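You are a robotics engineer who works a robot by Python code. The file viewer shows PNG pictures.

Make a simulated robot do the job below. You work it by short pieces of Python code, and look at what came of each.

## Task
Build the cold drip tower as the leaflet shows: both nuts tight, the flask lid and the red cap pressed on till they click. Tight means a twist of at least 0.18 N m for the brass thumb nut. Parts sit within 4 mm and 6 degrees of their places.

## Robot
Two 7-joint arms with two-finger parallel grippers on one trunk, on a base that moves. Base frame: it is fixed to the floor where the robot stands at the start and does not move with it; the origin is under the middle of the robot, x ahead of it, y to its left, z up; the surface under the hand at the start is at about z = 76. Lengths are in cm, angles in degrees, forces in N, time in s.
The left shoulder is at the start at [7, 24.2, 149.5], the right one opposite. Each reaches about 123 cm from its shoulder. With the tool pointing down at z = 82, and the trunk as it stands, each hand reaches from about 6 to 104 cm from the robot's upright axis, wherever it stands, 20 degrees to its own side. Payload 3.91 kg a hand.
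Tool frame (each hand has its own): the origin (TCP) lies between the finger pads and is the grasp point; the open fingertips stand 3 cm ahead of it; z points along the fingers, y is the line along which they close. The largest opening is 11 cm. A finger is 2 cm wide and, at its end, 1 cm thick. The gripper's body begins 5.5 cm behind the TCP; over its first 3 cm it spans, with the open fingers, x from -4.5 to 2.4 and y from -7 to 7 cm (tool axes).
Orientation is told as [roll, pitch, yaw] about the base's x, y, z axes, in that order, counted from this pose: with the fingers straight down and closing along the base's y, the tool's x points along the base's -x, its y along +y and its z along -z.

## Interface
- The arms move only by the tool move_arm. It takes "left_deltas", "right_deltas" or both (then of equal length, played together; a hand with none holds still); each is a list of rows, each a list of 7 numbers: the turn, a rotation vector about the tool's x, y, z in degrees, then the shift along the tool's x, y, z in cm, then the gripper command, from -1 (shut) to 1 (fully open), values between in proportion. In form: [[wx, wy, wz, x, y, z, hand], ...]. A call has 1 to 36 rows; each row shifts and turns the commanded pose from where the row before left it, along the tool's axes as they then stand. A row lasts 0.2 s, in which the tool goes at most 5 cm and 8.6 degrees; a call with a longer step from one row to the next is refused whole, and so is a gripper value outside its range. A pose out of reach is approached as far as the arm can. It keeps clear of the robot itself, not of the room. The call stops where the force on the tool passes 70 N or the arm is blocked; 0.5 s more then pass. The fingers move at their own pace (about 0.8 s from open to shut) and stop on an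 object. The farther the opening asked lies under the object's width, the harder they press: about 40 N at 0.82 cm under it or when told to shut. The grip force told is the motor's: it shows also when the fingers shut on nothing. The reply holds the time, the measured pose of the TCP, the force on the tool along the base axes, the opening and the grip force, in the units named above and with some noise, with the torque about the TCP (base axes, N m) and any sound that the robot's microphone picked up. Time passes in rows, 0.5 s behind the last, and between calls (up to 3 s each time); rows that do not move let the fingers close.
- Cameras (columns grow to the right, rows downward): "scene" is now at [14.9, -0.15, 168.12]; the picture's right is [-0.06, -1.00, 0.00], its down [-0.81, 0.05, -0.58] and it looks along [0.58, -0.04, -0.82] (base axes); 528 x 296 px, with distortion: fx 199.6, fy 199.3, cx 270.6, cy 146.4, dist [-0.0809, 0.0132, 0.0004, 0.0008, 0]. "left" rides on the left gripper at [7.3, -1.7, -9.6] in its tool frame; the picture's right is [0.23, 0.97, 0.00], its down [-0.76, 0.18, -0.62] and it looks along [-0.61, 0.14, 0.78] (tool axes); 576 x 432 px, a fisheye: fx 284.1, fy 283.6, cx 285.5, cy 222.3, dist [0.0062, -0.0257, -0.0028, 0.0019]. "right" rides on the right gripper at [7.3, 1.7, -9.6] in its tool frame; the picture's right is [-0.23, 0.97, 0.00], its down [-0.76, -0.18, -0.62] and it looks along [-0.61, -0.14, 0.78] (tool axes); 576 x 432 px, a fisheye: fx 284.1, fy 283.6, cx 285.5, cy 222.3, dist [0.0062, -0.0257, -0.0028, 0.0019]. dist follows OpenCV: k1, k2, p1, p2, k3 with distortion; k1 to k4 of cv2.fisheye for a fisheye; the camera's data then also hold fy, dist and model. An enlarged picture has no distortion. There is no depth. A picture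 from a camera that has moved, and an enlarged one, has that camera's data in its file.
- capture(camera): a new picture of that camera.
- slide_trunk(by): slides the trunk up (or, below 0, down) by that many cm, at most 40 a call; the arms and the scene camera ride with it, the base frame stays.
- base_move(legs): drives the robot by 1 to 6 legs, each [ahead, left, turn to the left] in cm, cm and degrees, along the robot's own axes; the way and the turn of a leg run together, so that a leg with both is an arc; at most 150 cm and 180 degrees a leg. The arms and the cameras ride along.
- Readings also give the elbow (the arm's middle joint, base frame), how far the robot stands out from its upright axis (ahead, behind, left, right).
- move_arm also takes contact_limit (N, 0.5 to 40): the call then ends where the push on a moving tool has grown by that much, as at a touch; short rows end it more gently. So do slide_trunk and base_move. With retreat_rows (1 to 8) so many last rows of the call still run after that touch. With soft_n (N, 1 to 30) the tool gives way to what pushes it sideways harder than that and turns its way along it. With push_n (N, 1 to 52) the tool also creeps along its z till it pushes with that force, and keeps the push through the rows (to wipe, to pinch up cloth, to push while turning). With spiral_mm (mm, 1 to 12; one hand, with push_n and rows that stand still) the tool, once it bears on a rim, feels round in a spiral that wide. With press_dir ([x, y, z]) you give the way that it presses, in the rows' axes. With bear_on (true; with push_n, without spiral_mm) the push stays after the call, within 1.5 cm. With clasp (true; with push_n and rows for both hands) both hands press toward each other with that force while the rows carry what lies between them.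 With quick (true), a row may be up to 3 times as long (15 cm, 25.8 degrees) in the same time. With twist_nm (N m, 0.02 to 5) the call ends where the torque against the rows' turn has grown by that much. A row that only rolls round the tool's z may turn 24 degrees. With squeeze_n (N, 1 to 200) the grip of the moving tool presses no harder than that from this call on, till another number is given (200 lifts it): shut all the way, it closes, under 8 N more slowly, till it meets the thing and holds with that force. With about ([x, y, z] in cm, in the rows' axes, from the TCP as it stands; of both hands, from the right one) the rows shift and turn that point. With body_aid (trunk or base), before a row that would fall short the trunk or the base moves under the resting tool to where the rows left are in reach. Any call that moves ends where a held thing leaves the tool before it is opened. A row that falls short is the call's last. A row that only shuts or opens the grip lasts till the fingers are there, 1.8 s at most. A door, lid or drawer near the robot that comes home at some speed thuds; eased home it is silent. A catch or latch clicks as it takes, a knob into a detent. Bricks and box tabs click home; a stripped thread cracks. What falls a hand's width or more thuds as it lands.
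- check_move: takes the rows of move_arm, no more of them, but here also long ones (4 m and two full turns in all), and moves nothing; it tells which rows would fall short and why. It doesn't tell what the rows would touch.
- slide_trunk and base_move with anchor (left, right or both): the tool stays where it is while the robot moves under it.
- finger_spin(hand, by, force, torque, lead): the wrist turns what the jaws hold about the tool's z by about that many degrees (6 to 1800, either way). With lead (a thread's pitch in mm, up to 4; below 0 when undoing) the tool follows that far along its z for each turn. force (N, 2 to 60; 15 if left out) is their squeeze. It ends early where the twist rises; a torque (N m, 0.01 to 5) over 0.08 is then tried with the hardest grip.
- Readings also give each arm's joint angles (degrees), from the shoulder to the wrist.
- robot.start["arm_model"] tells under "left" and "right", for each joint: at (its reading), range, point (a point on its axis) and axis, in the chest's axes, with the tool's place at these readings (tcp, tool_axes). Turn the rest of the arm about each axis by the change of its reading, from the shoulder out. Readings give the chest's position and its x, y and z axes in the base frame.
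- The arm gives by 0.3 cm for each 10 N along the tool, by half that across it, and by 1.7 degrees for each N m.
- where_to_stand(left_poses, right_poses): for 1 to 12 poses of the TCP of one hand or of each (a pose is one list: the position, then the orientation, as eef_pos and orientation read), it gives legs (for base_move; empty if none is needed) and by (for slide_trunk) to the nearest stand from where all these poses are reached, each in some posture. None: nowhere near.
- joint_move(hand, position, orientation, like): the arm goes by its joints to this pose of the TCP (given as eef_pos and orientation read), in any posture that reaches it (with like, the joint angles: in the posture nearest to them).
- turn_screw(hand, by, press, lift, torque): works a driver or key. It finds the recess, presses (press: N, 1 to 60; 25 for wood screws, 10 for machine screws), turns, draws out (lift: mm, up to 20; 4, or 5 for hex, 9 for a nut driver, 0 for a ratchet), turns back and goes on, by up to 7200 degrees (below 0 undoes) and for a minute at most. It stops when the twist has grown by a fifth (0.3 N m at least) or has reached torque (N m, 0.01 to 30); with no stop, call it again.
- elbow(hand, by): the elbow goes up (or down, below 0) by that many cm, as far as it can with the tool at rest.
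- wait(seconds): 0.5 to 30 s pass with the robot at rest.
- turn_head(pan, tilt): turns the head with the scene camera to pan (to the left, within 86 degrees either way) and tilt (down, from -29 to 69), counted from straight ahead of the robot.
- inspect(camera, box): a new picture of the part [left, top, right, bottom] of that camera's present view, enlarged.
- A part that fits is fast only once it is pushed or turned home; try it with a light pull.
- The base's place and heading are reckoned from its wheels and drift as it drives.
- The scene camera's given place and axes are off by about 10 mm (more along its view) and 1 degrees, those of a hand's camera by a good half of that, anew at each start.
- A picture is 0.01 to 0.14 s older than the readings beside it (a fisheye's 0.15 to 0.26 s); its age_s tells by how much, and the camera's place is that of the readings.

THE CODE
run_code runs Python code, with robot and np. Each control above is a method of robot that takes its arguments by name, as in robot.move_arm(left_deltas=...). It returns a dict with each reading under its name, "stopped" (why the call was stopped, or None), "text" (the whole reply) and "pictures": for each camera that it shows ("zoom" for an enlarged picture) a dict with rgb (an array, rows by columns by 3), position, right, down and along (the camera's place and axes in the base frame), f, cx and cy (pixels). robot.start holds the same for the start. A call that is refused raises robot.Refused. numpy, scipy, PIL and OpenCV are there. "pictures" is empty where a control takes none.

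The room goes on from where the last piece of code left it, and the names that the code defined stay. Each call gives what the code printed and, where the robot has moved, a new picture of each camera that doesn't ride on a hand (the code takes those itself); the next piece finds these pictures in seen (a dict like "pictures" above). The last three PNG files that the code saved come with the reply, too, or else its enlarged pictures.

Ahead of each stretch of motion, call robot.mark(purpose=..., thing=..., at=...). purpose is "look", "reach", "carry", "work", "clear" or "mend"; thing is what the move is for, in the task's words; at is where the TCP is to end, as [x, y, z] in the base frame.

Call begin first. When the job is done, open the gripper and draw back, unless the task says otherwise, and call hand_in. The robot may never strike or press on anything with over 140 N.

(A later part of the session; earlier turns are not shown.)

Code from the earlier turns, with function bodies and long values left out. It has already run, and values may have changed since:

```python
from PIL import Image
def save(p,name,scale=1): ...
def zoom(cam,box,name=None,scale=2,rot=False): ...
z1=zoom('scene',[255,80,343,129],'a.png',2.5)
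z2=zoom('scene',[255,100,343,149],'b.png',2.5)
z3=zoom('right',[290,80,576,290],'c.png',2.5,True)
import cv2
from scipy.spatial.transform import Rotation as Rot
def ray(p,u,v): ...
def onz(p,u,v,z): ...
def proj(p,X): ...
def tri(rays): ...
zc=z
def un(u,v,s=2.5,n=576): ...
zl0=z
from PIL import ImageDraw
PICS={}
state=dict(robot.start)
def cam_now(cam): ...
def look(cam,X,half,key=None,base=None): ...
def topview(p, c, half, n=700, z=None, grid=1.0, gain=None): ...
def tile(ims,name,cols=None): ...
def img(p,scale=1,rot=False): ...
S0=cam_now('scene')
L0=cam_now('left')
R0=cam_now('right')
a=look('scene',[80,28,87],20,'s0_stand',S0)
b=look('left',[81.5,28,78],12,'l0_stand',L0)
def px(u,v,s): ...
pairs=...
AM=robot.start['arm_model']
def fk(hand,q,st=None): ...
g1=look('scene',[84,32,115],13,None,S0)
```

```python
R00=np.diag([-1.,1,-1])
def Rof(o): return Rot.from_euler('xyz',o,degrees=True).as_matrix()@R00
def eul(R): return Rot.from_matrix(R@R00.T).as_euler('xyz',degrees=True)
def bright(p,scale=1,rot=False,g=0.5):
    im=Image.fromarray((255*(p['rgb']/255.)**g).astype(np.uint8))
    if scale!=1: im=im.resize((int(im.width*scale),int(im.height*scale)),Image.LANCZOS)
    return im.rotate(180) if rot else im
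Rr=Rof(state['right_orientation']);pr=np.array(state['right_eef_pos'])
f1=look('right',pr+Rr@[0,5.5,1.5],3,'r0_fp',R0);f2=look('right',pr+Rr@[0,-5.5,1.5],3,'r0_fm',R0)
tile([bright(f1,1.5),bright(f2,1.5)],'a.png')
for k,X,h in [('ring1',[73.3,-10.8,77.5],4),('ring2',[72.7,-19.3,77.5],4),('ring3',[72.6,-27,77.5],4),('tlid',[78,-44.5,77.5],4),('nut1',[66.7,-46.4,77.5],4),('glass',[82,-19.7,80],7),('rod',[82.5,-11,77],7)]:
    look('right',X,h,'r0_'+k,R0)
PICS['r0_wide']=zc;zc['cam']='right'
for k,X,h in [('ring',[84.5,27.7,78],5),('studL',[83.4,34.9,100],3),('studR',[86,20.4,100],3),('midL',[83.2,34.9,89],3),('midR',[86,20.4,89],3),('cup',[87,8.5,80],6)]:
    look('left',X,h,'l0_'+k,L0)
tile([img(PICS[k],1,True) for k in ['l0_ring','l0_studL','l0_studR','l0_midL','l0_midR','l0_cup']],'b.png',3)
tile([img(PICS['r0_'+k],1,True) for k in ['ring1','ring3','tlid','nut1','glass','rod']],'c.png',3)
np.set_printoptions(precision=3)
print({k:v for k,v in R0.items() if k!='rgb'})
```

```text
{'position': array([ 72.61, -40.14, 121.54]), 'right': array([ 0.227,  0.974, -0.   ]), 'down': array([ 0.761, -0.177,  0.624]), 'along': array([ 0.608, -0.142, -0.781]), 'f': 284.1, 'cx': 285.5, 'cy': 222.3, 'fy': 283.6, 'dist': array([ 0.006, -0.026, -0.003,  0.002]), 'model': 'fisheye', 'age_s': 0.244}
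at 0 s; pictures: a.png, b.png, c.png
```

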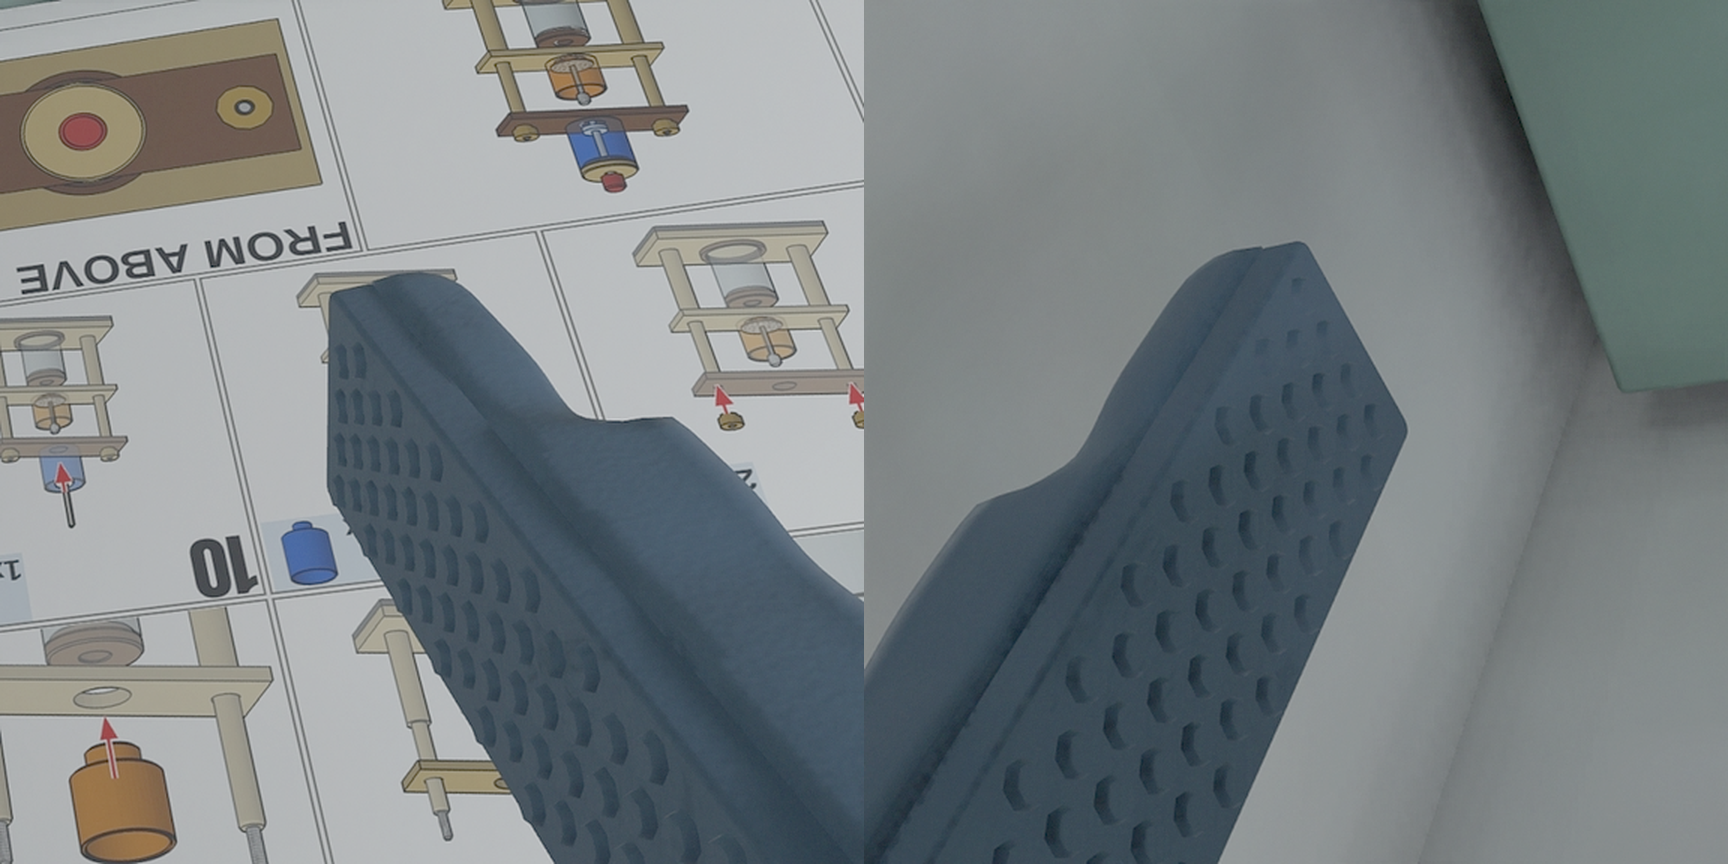

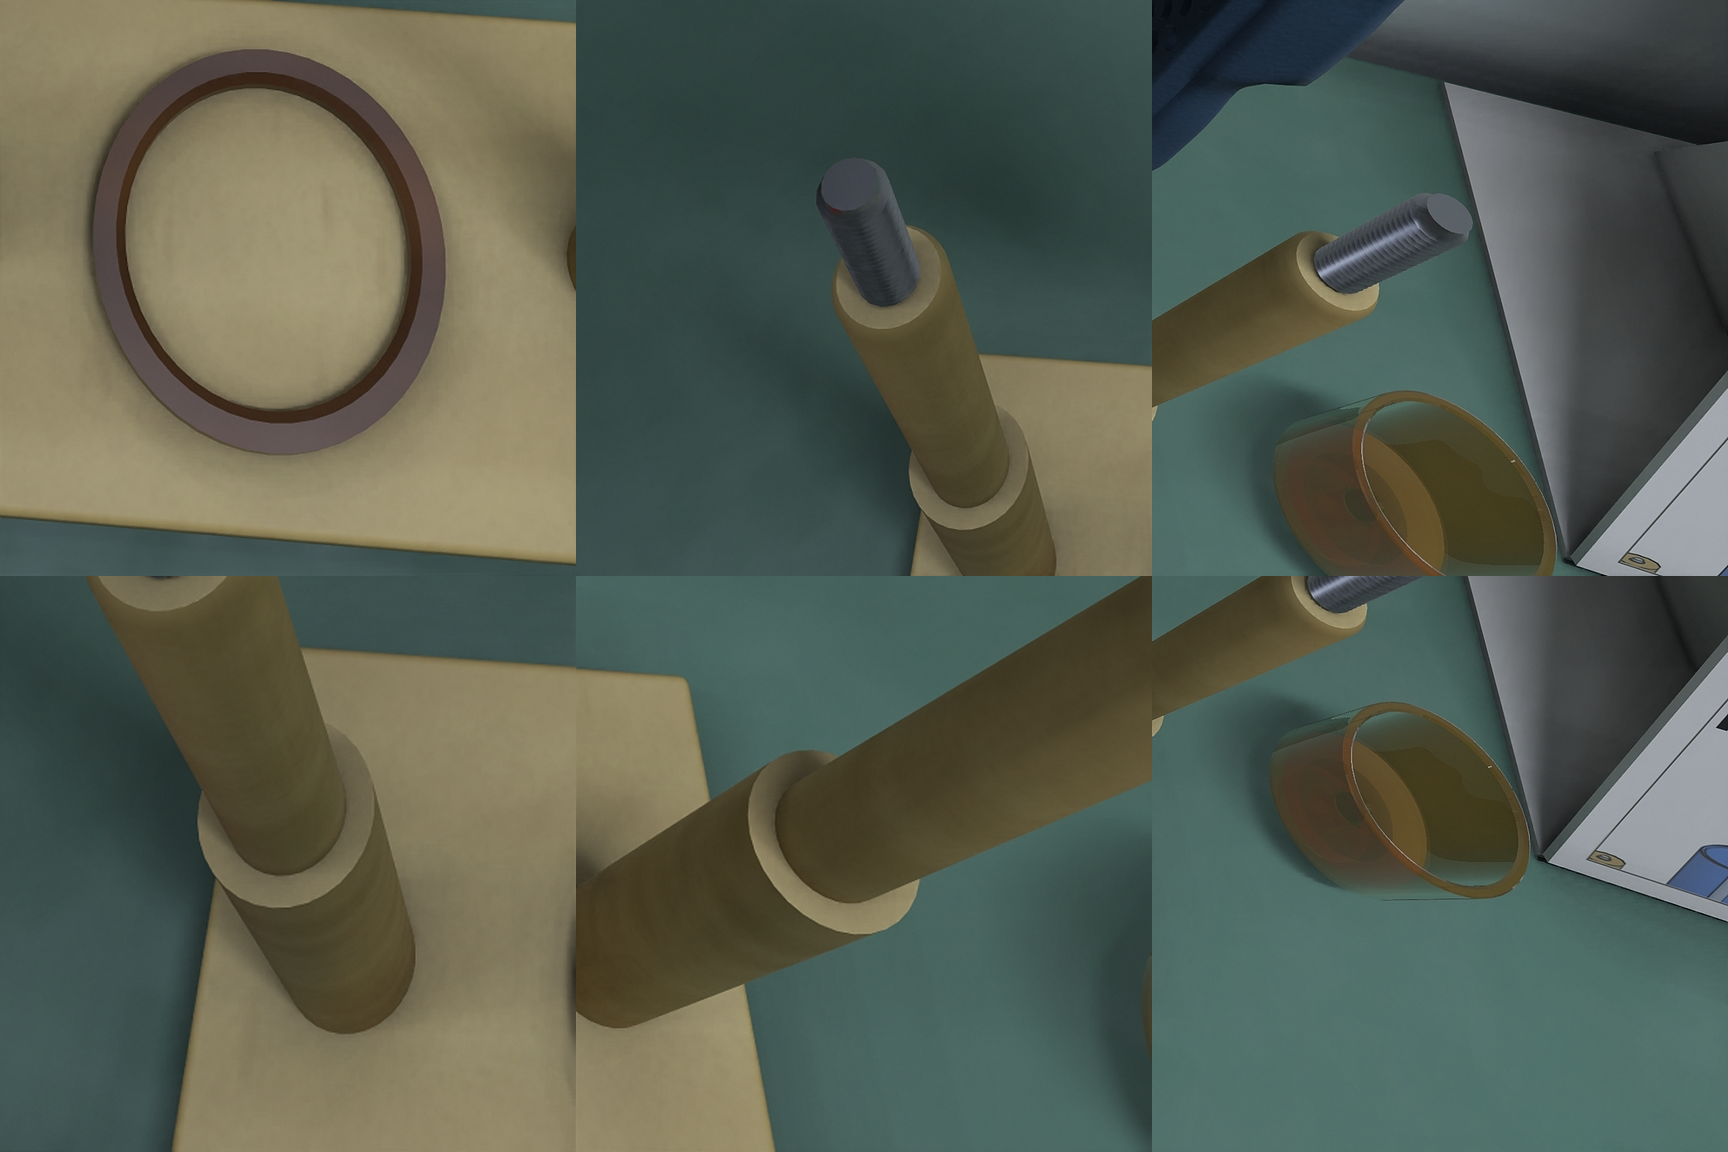

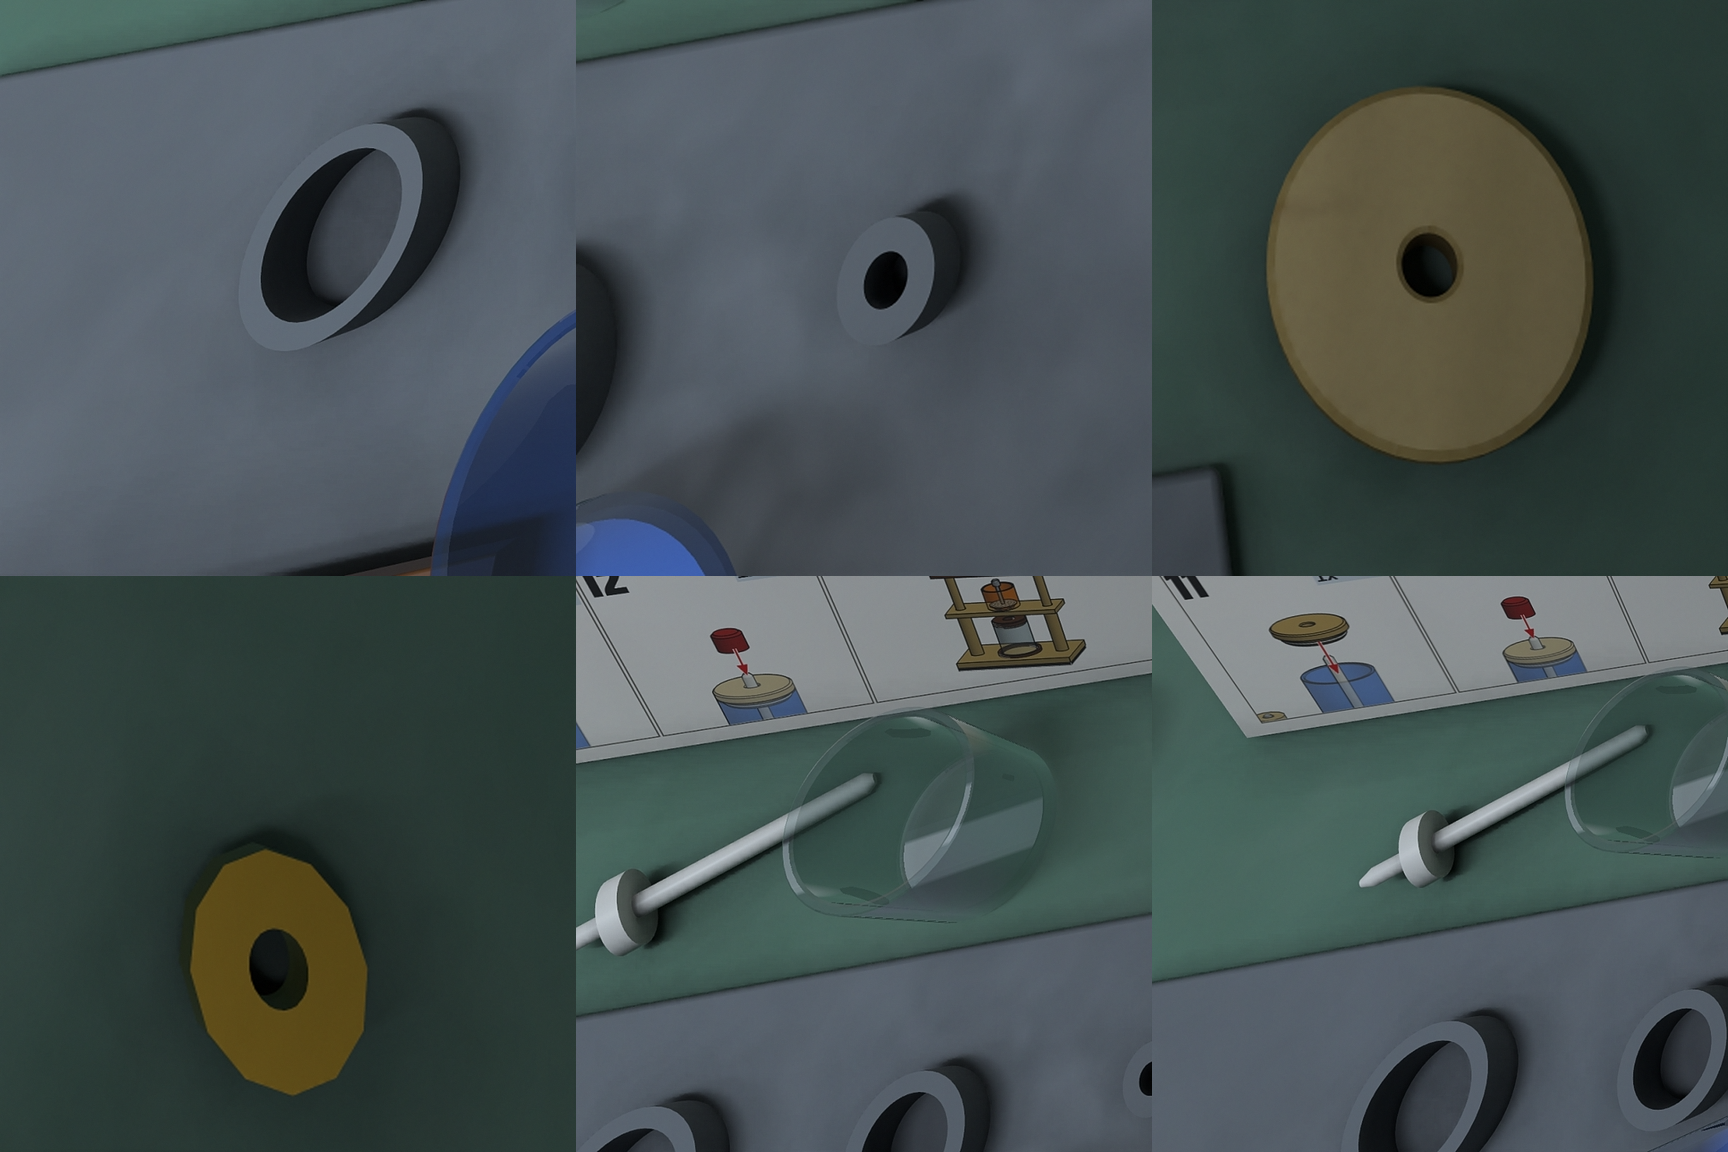

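```python
from scipy.spatial.transform import Slerp
from scipy.ndimage import uniform_filter1d
print('leaflet TL',tri([ray(z1,*px(87,50,2.5)),ray(z3,*un(261,155)),ray(zl0,*un(1297,168))]))
print('leaflet BL',tri([ray(z2,*px(84,540,2.5)),ray(z3,*un(567,587)),ray(zl0,*un(846,694))]))
GR={'left':1.0,'right':1.0}
CMD={h:(np.array(state[h+'_eef_pos'],float),Rof([0,0,0])) for h in ('left','right')}
def gw(w): return float(np.clip(2*w/11-1,-1,1))
def dense(hand,wps,v,w,start=None):
    p0,R0_=start or CMD[hand]
    P=[np.array(p0,float)];Rs=[R0_];G=[GR[hand]];T=[0.]
    for wp in wps:
        p=np.array(wp[0],float) if wp[0] is not None else P[-1]
        R=wp[1] if len(wp)>1 and wp[1] is not None else Rs[-1]
        if np.shape(R)==(3,): R=Rof(R)
        g=wp[2] if len(wp)>2 and wp[2] is not None else G[-1]
        vv=wp[3] if len(wp)>3 else v
        ang=np.degrees(Rot.from_matrix(Rs[-1].T@R).magnitude())
        T.append(T[-1]+max(np.linalg.norm(p-P[-1])/vv,ang/w,1e-3));P.append(p);Rs.append(R);G.append(g)
    return np.array(T),np.array(P),Rs,np.array(G)
def mkrows(hand,wps,v=4.0,w=7.5,sm=2.0,n=None,start=None):
    T,P,Rs,G=dense(hand,wps,v,w,start)
    tot=T[-1]+sm
    n=n or max(1,int(np.ceil(tot)))
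    sl=Slerp(T,Rot.from_matrix(np.array(Rs)))
    poses=[]
    for k in range(n+1):
        t=k/n*tot
        ts=np.clip(np.linspace(t-sm,t,15),0,T[-1])
        p=np.array([np.interp(ts,T,P[:,i]).mean() for i in range(3)])
        poses.append((p,sl(ts).mean().as_matrix(),float(np.interp(min(t,T[-1]),T,G))))
    rows=[]
    for (p,R,_),(q,S,g) in zip(poses[:-1],poses[1:]):
        rows.append([*map(float,Rot.from_matrix(R.T@S).as_rotvec(degrees=True)),*map(float,R.T@(q-p)),g])
    return rows,poses
def brief(r,hands=('right',)):
    print('t',r.get('time'),'stopped:',r['stopped'])
    for h in hands:
        print(' ',h,r[h+'_eef_pos'],r[h+'_orientation'],'F',r[h+'_contact_force'],'M',r[h+'_moment'],'w',r[h+'_grip_width'],r[h+'_finger_force'],'q',r[h+'_joint angles'],'elb',r[h+'_elbow'])
    known=('time','left_','right_','trunk travel','robot x','stands out','chest','head pan')
    for ln in r['text'].splitlines():
        if not ln.startswith(known): print('  >',ln)
az=np.radians(-65)
zt=np.array([np.cos(az),np.sin(az),0]);yt=np.array([0,0,-1.]);RL=np.stack([np.cross(yt,zt),yt,zt],1)
RL=RL@Rot.from_euler('x',-12,degrees=True).as_matrix()
print(RL,eul(RL))
lw=[([83,33,109],[0,0,0]),([72,34,109],[-15,0,5]),([52.5,34.5,102],RL)]
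rw=[([66,-35,99],[0,0,20],gw(9))]
lr,lp=mkrows('left',lw);rr_,rp=mkrows('right',rw,n=len(lr))
print(len(lr))
print(robot.check_move(left_deltas=lr,right_deltas=rr_))
```

```text
leaflet TL (array([102.22 ,  -0.646, 102.921]), [0.060202575705369285, 0.08906576867396883, 0.08889506906885011])
leaflet BL (array([87.315,  0.679, 77.064]), [0.2344835474624228, 0.20909153651919993, 0.20640465580301062])
[[-0.906 -0.088  0.413]
 [-0.423  0.188 -0.887]
 [ 0.    -0.978 -0.208]] [-78.   0.  25.]
15
{'stopped': None, 'text': "right hand would fall short: row 3, 4, 5, 6, 7, 8, 9, 10, 11, 12, 13, 14 (row 3: the arm would meet the robot's body; short by 1.1 cm and 1.0 degrees; another posture of the arm reaches the last pose; with body_aid the robot looks for a place from which the rows are in reach)", 'right hand would fall short': "row 3, 4, 5, 6, 7, 8, 9, 10, 11, 12, 13, 14 (row 3: the arm would meet the robot's body; short by 1.1 cm and 1.0 degrees; another posture of the arm reaches the last pose; with body_aid the robot looks for a place from which the rows are in reach)", 'pictures': {}}
at 0 s; pictures: scene
```

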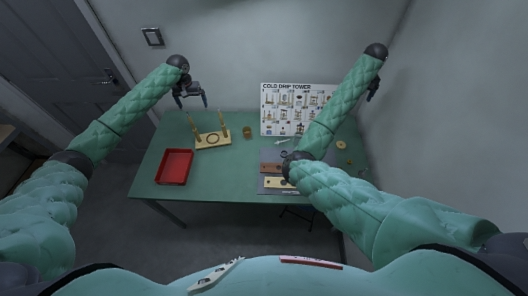

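```python
from scipy.optimize import least_squares
def ik(hand,p,R,swivel,q0=None,st=None):
    st=st or state
    P0,t0,T0=fk(hand,AM[hand]['at'],st)
    S=P0[1];W=np.array(p,float)-20*R[:,2]
    d=np.linalg.norm(W-S);n=(W-S)/d
    a=(54.2**2-50.05**2+d*d)/(2*d);r=np.sqrt(max(0,54.2**2-a*a))
    dn=np.array([0,0,-1.]);dn-=n*(dn@n);dn/=np.linalg.norm(dn)
    out=np.cross(dn,n)*(1 if hand=='right' else -1)
    E=S+a*n+r*(np.cos(np.radians(swivel))*dn+np.sin(np.radians(swivel))*out)
    def f(q):
        P,t,T=fk(hand,q,st)
        return np.r_[P[5]-W,P[3]-E,20*Rot.from_matrix(T.T@R).as_rotvec()]
    s=least_squares(f,q0 if q0 is not None else [30,20,-20,80,20,-70,0])
    return s.x,E,d
np.set_printoptions(precision=1)
for sw in (0,15,30,45): print(sw,*ik('right',[66,-35,99],Rof([0,0,20]),sw))
st2=dict(state);st2['chest position']=np.array(state['chest position'])+[15,15,0]
for nm,p,o in [('glass',[82,-20,84],[0,0,20]),('tower',[84.5,27.7,86],[0,0,73]),('over',[84.5,27.7,110],[0,0,73]),('top',[84.5,27.7,122],[0,0,40]),('plate',[53,-10,80],[0,0,85]),('plateup',[53,-10,95],[0,0,85]),('blid',[60,-33,80],[0,0,20]),('filt',[59.5,-51.6,83],[0,0,-95]),('cap',[51,-48,80],[0,0,-60])]:
    for sw in (15,30,45): print(nm,sw,*ik('right',p,Rof(o),sw,st=st2))
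```

```text
0 [  11.8    2.2   10.2  107.9   -0.  -119.9  -30.5] [ 21.6 -26.8  97.3] 67.25970071906885
15 [  10.7   13.8    0.9  107.9   15.2 -118.3  -16.2] [ 20.4 -37.   98.5] 67.25970071906885
30 [  11.5   25.4   -8.8  107.9   29.1 -113.5   -3.3] [ 20.4 -46.8 102.1] 67.25970071906885
45 [  14.9   36.7  -20.   107.9   41.1 -106.3    7.6] [ 21.7 -55.4 107.7] 67.25970071906885
glass 15 [   7.3   12.    -0.4   94.6   12.2 -101.7  -18.7] [ 32.4 -20.4  97.4] 76.03030523954715
glass 30 [  8.4  22.6 -11.3  94.6  23.9 -98.2  -7.7] [ 32.9 -29.2 100.3] 76.03030523954715
glass 45 [ 12.   32.7 -23.6  94.6  34.6 -92.6   2.3] [ 35.  -37.1 104.8] 76.03030523954715
tower 15 [ 23.5  -2.8 -40.   79.9  13.  -99.7 -32.4] [ 46.1  -4.1 101.1] 84.53653939935506
tower 30 [ 30.2   3.6 -51.9  79.9  25.6 -96.4 -22.9] [ 51.2  -9.6 103.8] 84.53653939935506
tower 45 [ 38.1   8.5 -64.6  79.9  37.4 -91.2 -14.4] [ 56.5 -13.8 107.9] 84.53653939935506
over 15 [  31.6   -5.3  -36.7   96.1   17.5 -123.7  -28.6] [ 52.6  -1.9 105.3] 75.08668088029134
over 30 [  38.7    2.7  -47.1   96.1   33.4 -118.7  -16.4] [ 57.8  -9.  108.8] 75.08668088029134
over 45 [  47.3    9.2  -58.5   96.1   47.1 -111.2   -6.7] [ 62.9 -14.6 114.3] 75.08668088029134
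top 15 [  38.5   -8.2  -34.2   99.5   21.1 -134.2    7.1] [ 57.5   0.6 109.7] 72.90954136201043
top 30 [  45.4    0.4  -43.9   99.5   39.3 -128.2   20.7] [ 62.4  -6.9 113.4] 72.90954136201043
top 45 [  53.8    7.6  -54.7   99.5   54.  -119.6   30.5] [ 66.8 -13.2 119.2] 72.90954136201043
plate 15 [-23.9  11.8  -6.9 120.3   7.9 -94.8 -73.2] [  3.9 -19.8  99.5] 58.343833322971754
plate 30 [-21.3  24.1 -16.  120.3  15.4 -92.1 -60. ] [  7.3 -30.3 101.7] 58.343833322971754
plate 45 [-16.   35.7 -26.9 120.3  22.1 -87.8 -47.3] [ 12.8 -39.3 105.4] 58.343833322971754
plateup 15 [ -20.6   12.8   -5.4  135.6   10.9 -113.2  -71. ] [  6.9 -20.7  98.7] 46.32755504900631
plateup 30 [ -18.3   26.   -12.9  135.6   20.8 -109.3  -56.3] [ 10.1 -32.  101.8] 46.32755504900631
plateup 45 [ -13.5   38.7  -22.4  135.6   29.1 -103.2  -42.8] [ 15.3 -41.8 106.7] 46.32755504900631
blid 15 [-13.1   5.6  22.5 108.7  10.1 -98.4 -39.5] [ 13.2 -15.8  96.4] 66.7558740697679
blid 30 [-16.8  16.7  13.8 108.7  19.7 -95.1 -27.2] [ 10.5 -25.5  99.1] 66.7558740697679
blid 45 [-18.9  28.2   5.2 108.7  28.4 -89.9 -15.7] [ 10.1 -35.  103.3] 66.7558740697679
filt 15 [  -5.2   10.6   39.2   99.    11.8 -101.4   58.4] [ 20.1 -21.4  96.7] 73.24859824200534
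filt 30 [-11.7  19.6  30.6  99.   23.  -97.9  69.9] [ 14.9 -29.1  99.5] 73.24859824200534
filt 45 [-17.1  29.5  22.6  99.   33.2 -92.3  80.3] [ 11.7 -37.  104.1] 73.24859824200534
cap 15 [-11.7   3.4  43.4 105.1  10.6 -98.6  19.1] [ 13.7 -14.8  96.2] 69.24548192350682
cap 30 [-19.   12.3  34.7 105.1  20.6 -95.3  31.1] [  7.9 -22.7  98.9] 69.24548192350682
cap 45 [-25.1  22.1  26.8 105.1  29.7 -90.   42.2] [  4.  -31.  103.2] 69.24548192350682
at 0 s; pictures: none, as the robot has not moved
```

```python
st2=dict(state);st2['chest position']=np.array(state['chest position'])+[11,15,0]
qt,E,d=ik('right',[80,-20,97],Rof([0,0,20]),42,st=st2);print(qt,E)
for t in np.linspace(0,1,6):
    P,tt,T=fk('right',np.array(state['right_joint angles'])*(1-t)+qt*t,st2);print(tt,P[3],T[:,2])
LOG=[]
def run(hand,wps,v=4.0,w=7.5,sm=2.0,hold=0,check=True,**kw):
    global state
    rows,poses=mkrows(hand,wps,v,w,sm)
    rows+=[[0,0,0,0,0,0,rows[-1][6]]]*hold
    assert len(rows)<=36,len(rows)
    if check:
        c=robot.check_move(**{hand+'_deltas':rows})
        if 'fall short' in c['text']: raise RuntimeError(c['text'])
    r=robot.move_arm(**{hand+'_deltas':rows},**kw)
    state=r;LOG.append(r['text']);GR[hand]=rows[-1][6]
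    CMD[hand]=(poses[-1][0],poses[-1][1])
    if r['stopped'] or 'push_n' in kw or 'soft_n' in kw: sync(hand)
    brief(r,(hand,))
    return r
def sync(hand):
    CMD[hand]=(np.array(state[hand+'_eef_pos'],float),Rof(state[hand+'_orientation']))
robot.mark(purpose='clear',thing='stand',at=[56.5,34.5,102])
r=run('left',[([83,33,109],[0,0,0]),([73,34,109],[-15,0,5]),([56.5,34.5,102],RL)])
print(r['pictures'].keys())
robot.mark(purpose='reach',thing='flask',at=[80,-20,97])
state=robot.base_move(legs=[[11,15,0]]);print(state['text'])
sync('left');sync('right')
```

```text
[  16.6   33.5  -19.6  102.7   38.1 -105.4    4.2] [ 34.5 -38.  106.6]
[ 89.8 -26.9 112.6] [ 55.1   3.5 112. ] [ 0.  0. -1.]
[ 92.1 -30.  115.5] [ 52.8  -5.1 108.1] [ 0.2 -0.1 -1. ]
[ 93.3 -29.4 116. ] [ 49.3 -13.7 105.4] [ 0.3 -0.1 -1. ]
[ 92.4 -26.4 113.1] [ 44.8 -22.2 104.2] [ 0.3 -0.1 -1. ]
[ 88.3 -22.7 106.7] [ 39.8 -30.3 104.5] [ 0.2 -0.1 -1. ]
[ 80. -20.  98.] [ 34.5 -38.  106.6] [ 0. -0. -1.]
t 4.2 stopped: None
  left [56.47, 34.24, 102.17] [-77.8, 0.0, 24.8] F [0.3, -0.4, 0.3] M [0.0, 0.0, 0.02] w 11.04 0.1 q [-16.9, 43.5, -0.8, 111.3, 116.4, -50.7, 7.6] elb [-0.71, 61.16, 110.75]
  > left joints allow a turn about the tool's z of: [180.0, -200.0]
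dict_keys([])
time: 6.5
left_eef_pos: [67.66, 49.17, 102.12]
left_orientation: [-78.1, 0.1, 24.8]
left_contact_force: [0.2, 0.2, -0.1]
left_moment: [-0.03, -0.01, -0.03]
left_grip_width: 11.04
left_finger_force: 0.0
left_joint angles: [-16.9, 43.4, -0.7, 111.3, 116.7, -50.8, 7.5]
left_elbow: [10.24, 76.21, 110.89]
right_eef_pos: [90.82, -26.92, 111.88]
right_orientation: [-0.2, 0.2, 0.0]
right_contact_force: [0.2, 0.5, -0.5]
right_moment: [-0.04, -0.03, 0.0]
right_grip_width: 11.02
right_finger_force: 0.1
right_joint angles: [41.7, -15.8, 39.2, 94.0, -39.7, -115.7, -44.0]
right_elbow: [55.37, 3.2, 112.02]
trunk travel left (down, up): [-94.0, 0.0]
robot x, y, heading: [11.03, 15.14, 0.1]
stands out: [86.7, 27.0, 71.1, 48.8]
chest position: [12.15, 15.36, 149.48]
chest axes: [[1.0, -0.0017, -0.0075], [0.0017, 1.0, -0.0036], [0.0075, 0.0036, 1.0]]
head pan, tilt: [-3.6, 54.1]
at 6 s; pictures: scene
```

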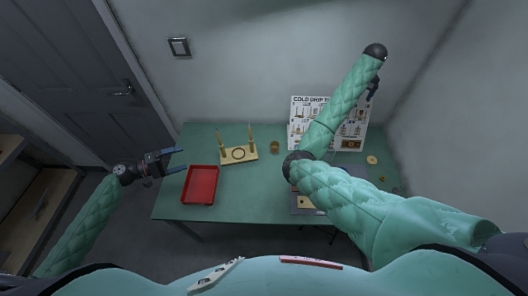

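```python
FE={'ring1':([73.3,-10.8,77.5],4),'ring2':([72.7,-19.3,77.5],4),'ring3':([72.6,-27,77.5],4),'tlid':([78,-44.5,77.5],4),'nut1':([66.7,-46.4,77.5],4),'glass':([82,-19.7,80],7),'rod':([82.5,-11,77],7),
'ring':([84.5,27.7,78],5),'studL':([83.4,34.9,100],3),'studR':([86,20.4,100],3),'midL':([83.2,34.9,89],3),'midR':([86,20.4,89],3),'cup':([87,8.5,80],6),'tank':([67.5,-21.8,81],6),'blid':([60.4,-33.3,78],5),'filt':([59.5,-51.6,78],5),'nut2':([62,-40,77],3)}
def shoot(cam,tag,names):
    b=cam_now(cam);b['cam']=cam;PICS[tag+'_full']=b
    out=[]
    for k in names:
        try: out.append(look(cam,FE[k][0],FE[k][1],tag+'_'+k,b))
        except Exception as e: print(k,'not in view',str(e)[:60])
    return out
o1=shoot('right','r1',['glass','rod','studR','cup'])
o2=shoot('left','l1',['ring','studL','studR','midL','midR','cup'])
qt,E,d=ik('right',[78,-20,97],Rof([0,0,10]),42)
robot.mark(purpose='reach',thing='flask',at=[78,-20,97])
state=robot.joint_move(hand='right',position=[78,-20,97],orientation=[0,0,10],like=[float(x) for x in qt]);brief(state)
CMD['right']=(np.array([78,-20,97.]),Rof([0,0,10]))
o3=shoot('right','r2',['glass','rod','ring1','ring2','ring3','tlid'])
tile([img(PICS['l1_full'],1.4),img(PICS['r2_full'],1.4,True)],'a.png')
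tile([img(p,1,True) for p in o3],'b.png',3)
tile([img(p,0.7,True) for p in o1+o2],'c.png',4)
```

```text
studR not in view 593 is not a number from 0 to 576
t 11.0 stopped: None
  right [78.07, -20.14, 97.12] [-0.3, 0.1, 9.9] F [0.3, -0.2, -0.5] M [0.02, -0.01, 0.02] w 11.02 0.0 q [13.8, 34.2, -19.1, 105.6, 37.7, -105.0, 15.1] elb [32.35, -38.78, 106.48]
at 11 s; pictures: scene, a.png, b.png, c.png
```

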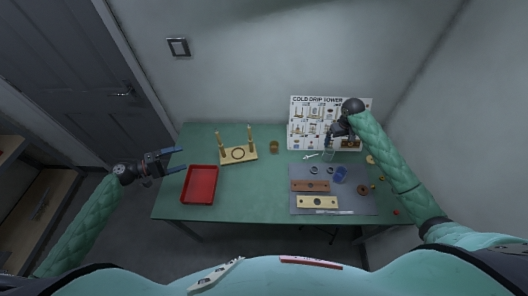

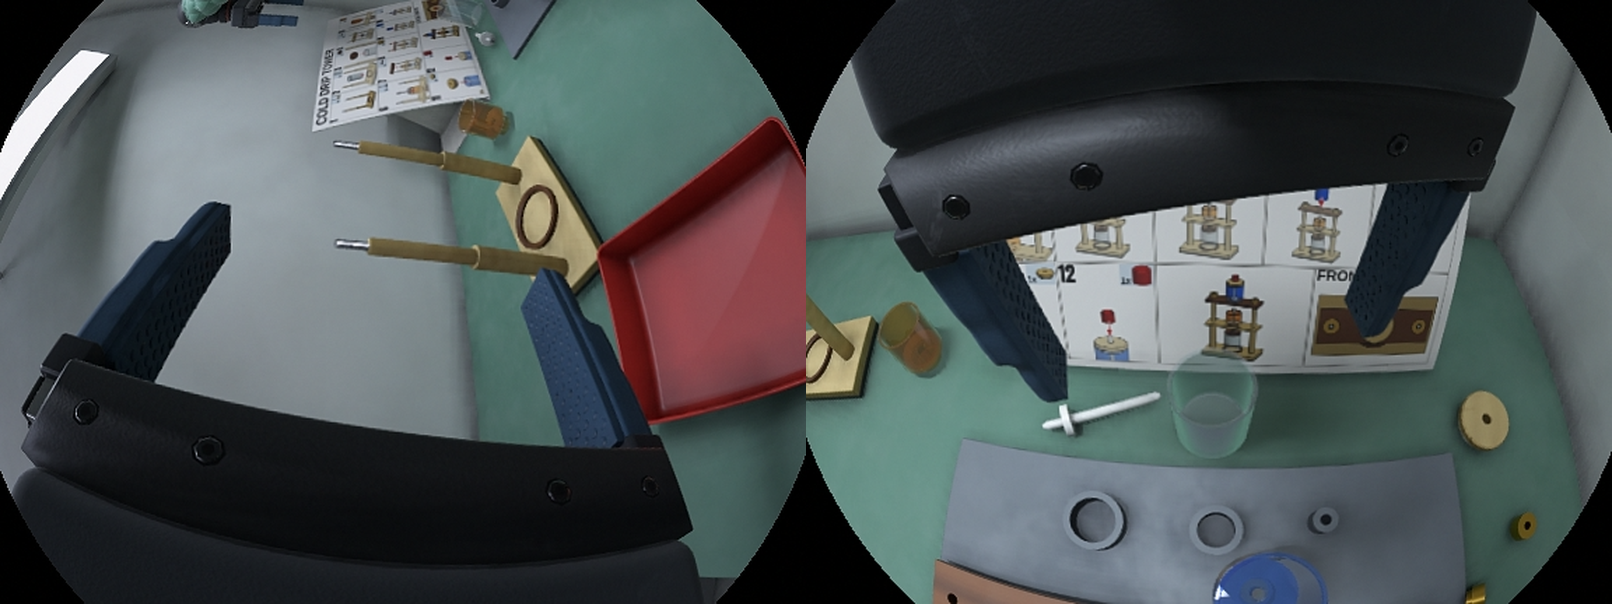

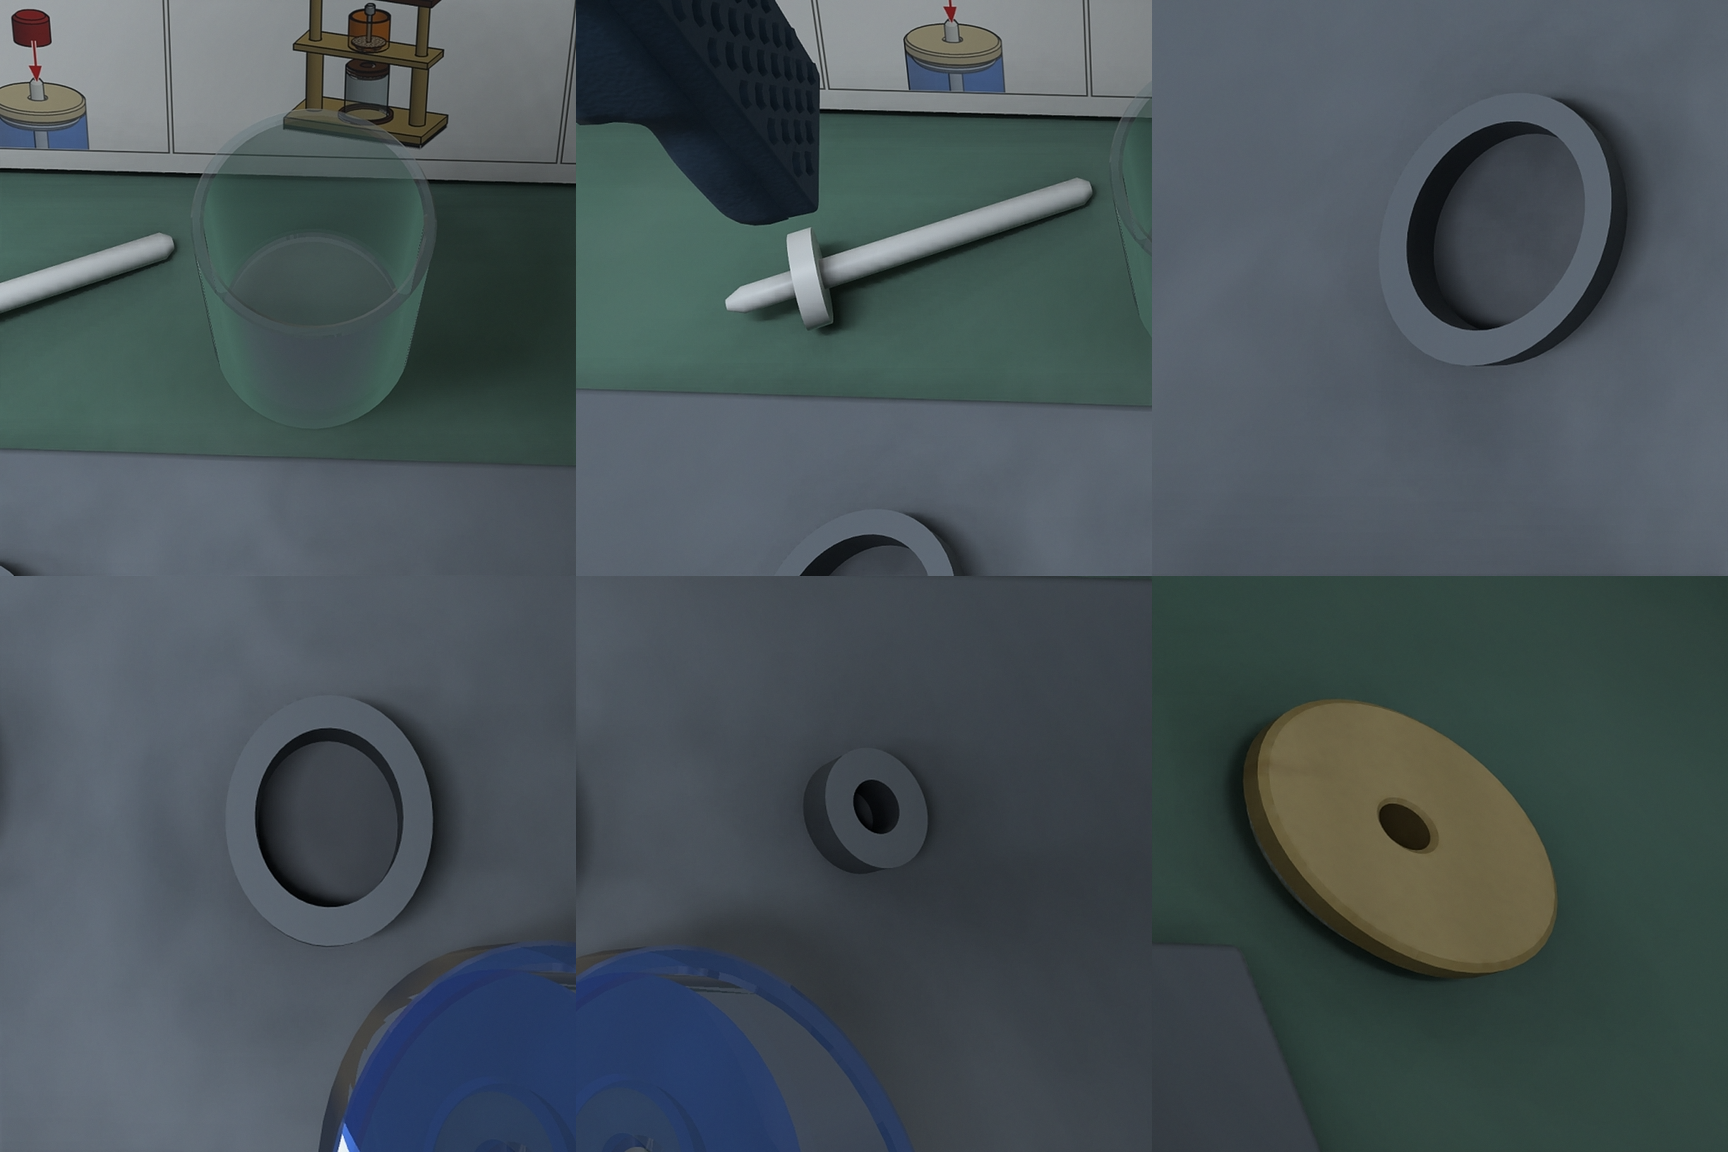

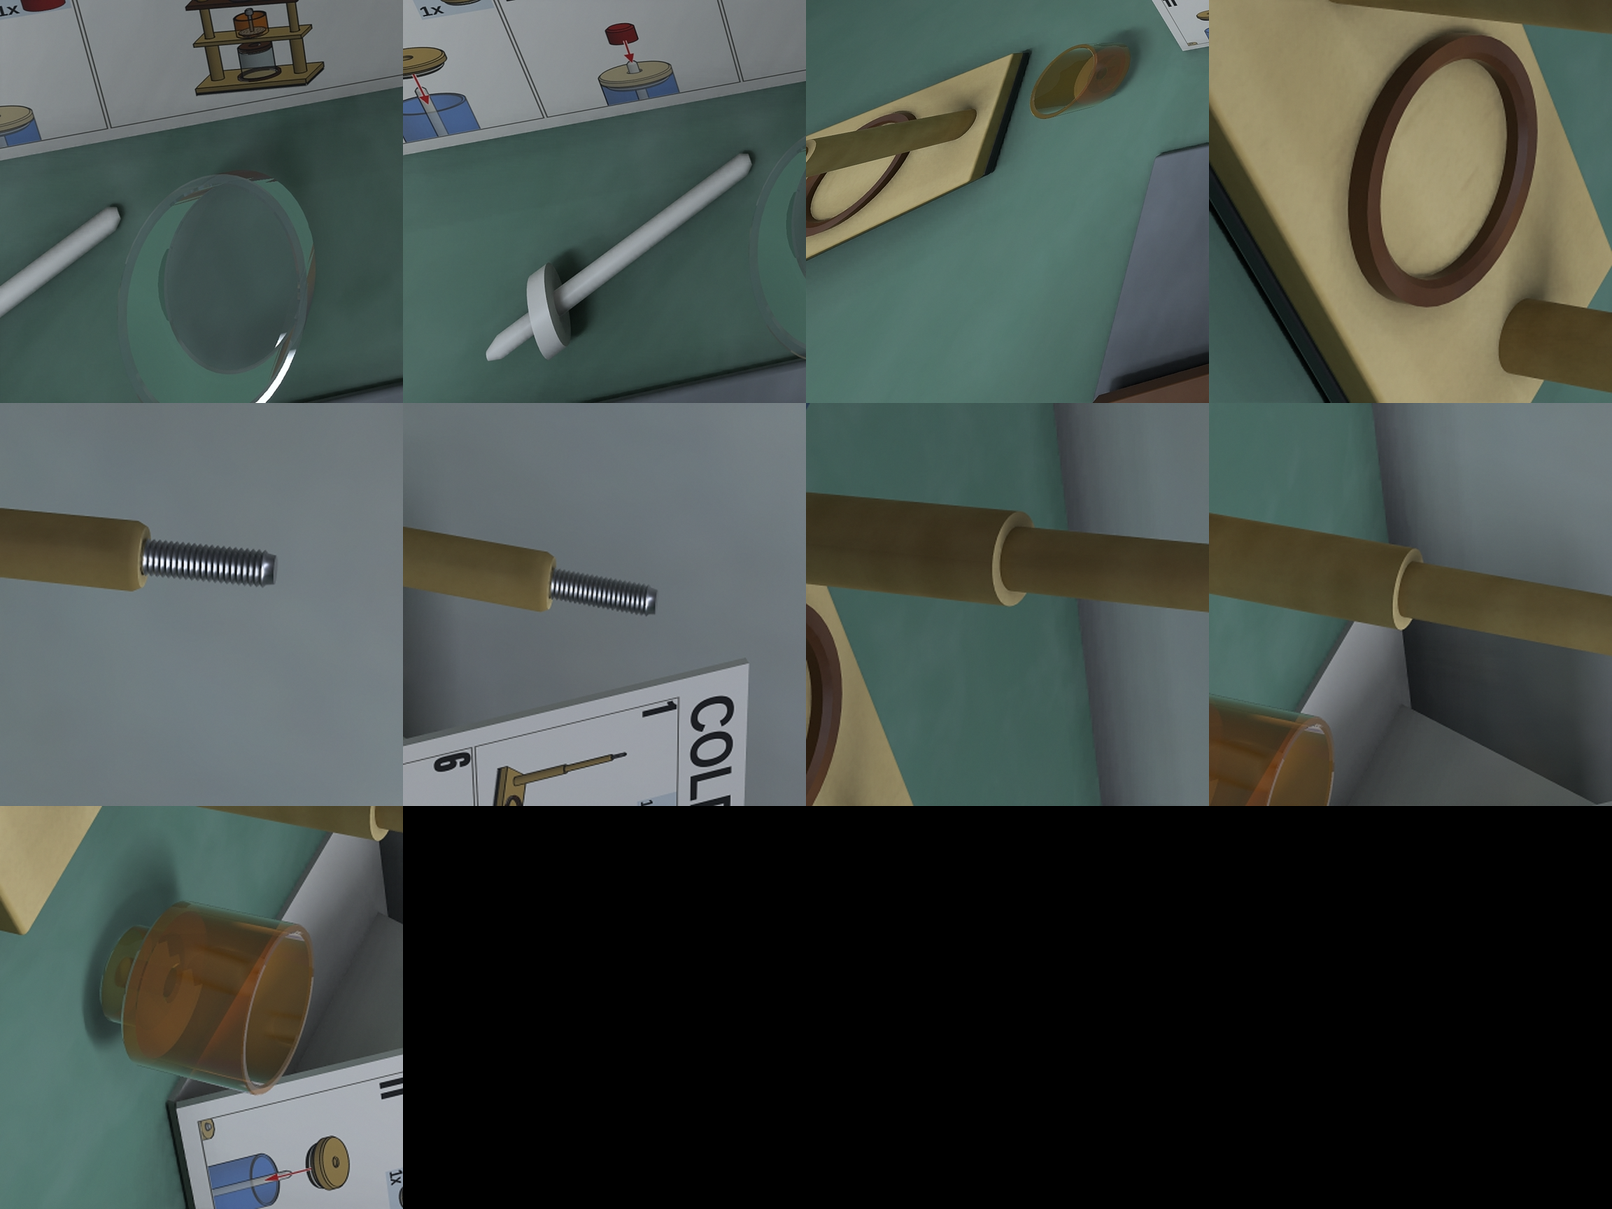

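```python
np.set_printoptions(precision=3)
S1=cam_now('scene');S1['cam']='scene'
a=look('scene',[60,-14,77],11,'s1_plates',S1);b=look('scene',[59,-43,77],11,'s1_right',S1);c=look('scene',[76,-18,79],10,'s1_mid',S1)
look('scene',[84.5,27.7,89],14,'s1_stand',S1);look('scene',[74,-42,77],9,'s1_tlid',S1);look('scene',[86,7,79],8,'s1_cup',S1)
bright(a,2.5,g=0.7).save('a.png');bright(b,2.5,g=0.6).save('b.png');bright(c,2.5,g=0.7).save('c.png')
for k,h in (('r2_full','right'),):
    p=PICS[k];P,R=CMD[h]
    print(R.T@(p['position']-P),R.T@p['right'],R.T@p['down'],R.T@p['along'])
for p,P,R in ((R0,np.array(robot.start['right_eef_pos']),Rof(robot.start['right_orientation'])),(PICS['r1_full'],np.array([90.82,-26.92,111.88]),Rof([-.2,.2,0])),(PICS['r2_full'],np.array(state['right_eef_pos']),Rof(state['right_orientation'])),(L0,np.array(robot.start['left_eef_pos']),Rof(robot.start['left_orientation'])),(PICS['l1_full'],np.array([67.66,49.17,102.12]),Rof([-78.1,.1,24.8]))):
    print(R.T@(p['position']-P),R.T@p['right'],R.T@p['down'],R.T@p['along'])
for k in ('r2_full','r2_glass','r2_rod','r2_ring1'): print(PICS[k]['position'],PICS[k]['along'])
print(cam_now('left')['position'],PICS['l1_full']['position'],state['left_eef_pos'])
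```

```text
[ 7.123  1.703 -9.72 ] [-0.229  0.973  0.003] [-0.761 -0.177 -0.624] [-0.606 -0.145  0.782]
[ 7.304  1.786 -9.77 ] [-0.229  0.974 -0.002] [-0.759 -0.18  -0.625] [-0.609 -0.142  0.78 ]
[ 7.044  1.706 -9.631] [-0.228  0.974 -0.002] [-0.759 -0.179 -0.626] [-0.61  -0.141  0.78 ]
[ 7.187  1.79  -9.597] [-0.227  0.974 -0.002] [-0.761 -0.179 -0.624] [-0.608 -0.14   0.781]
[ 7.447 -1.83  -9.497] [0.228 0.974 0.001] [-0.761  0.179 -0.624] [-0.607  0.141  0.782]
[ 7.375 -1.823 -9.571] [ 0.225  0.974 -0.   ] [-0.762  0.176 -0.623] [-0.607  0.14   0.782]
[ 70.69 -19.56 106.72] [ 0.622 -0.038 -0.782]
[ 70.69 -19.56 106.72] [ 0.622 -0.038 -0.782]
[ 70.69 -19.56 106.72] [ 0.622 -0.038 -0.782]
[ 70.69 -19.56 106.72] [ 0.622 -0.038 -0.782]
[ 57.13  54.2  105.76] [ 57.2   54.24 105.89] [67.58, 49.07, 102.12]
at 11 s; pictures: a.png, b.png, c.png
```

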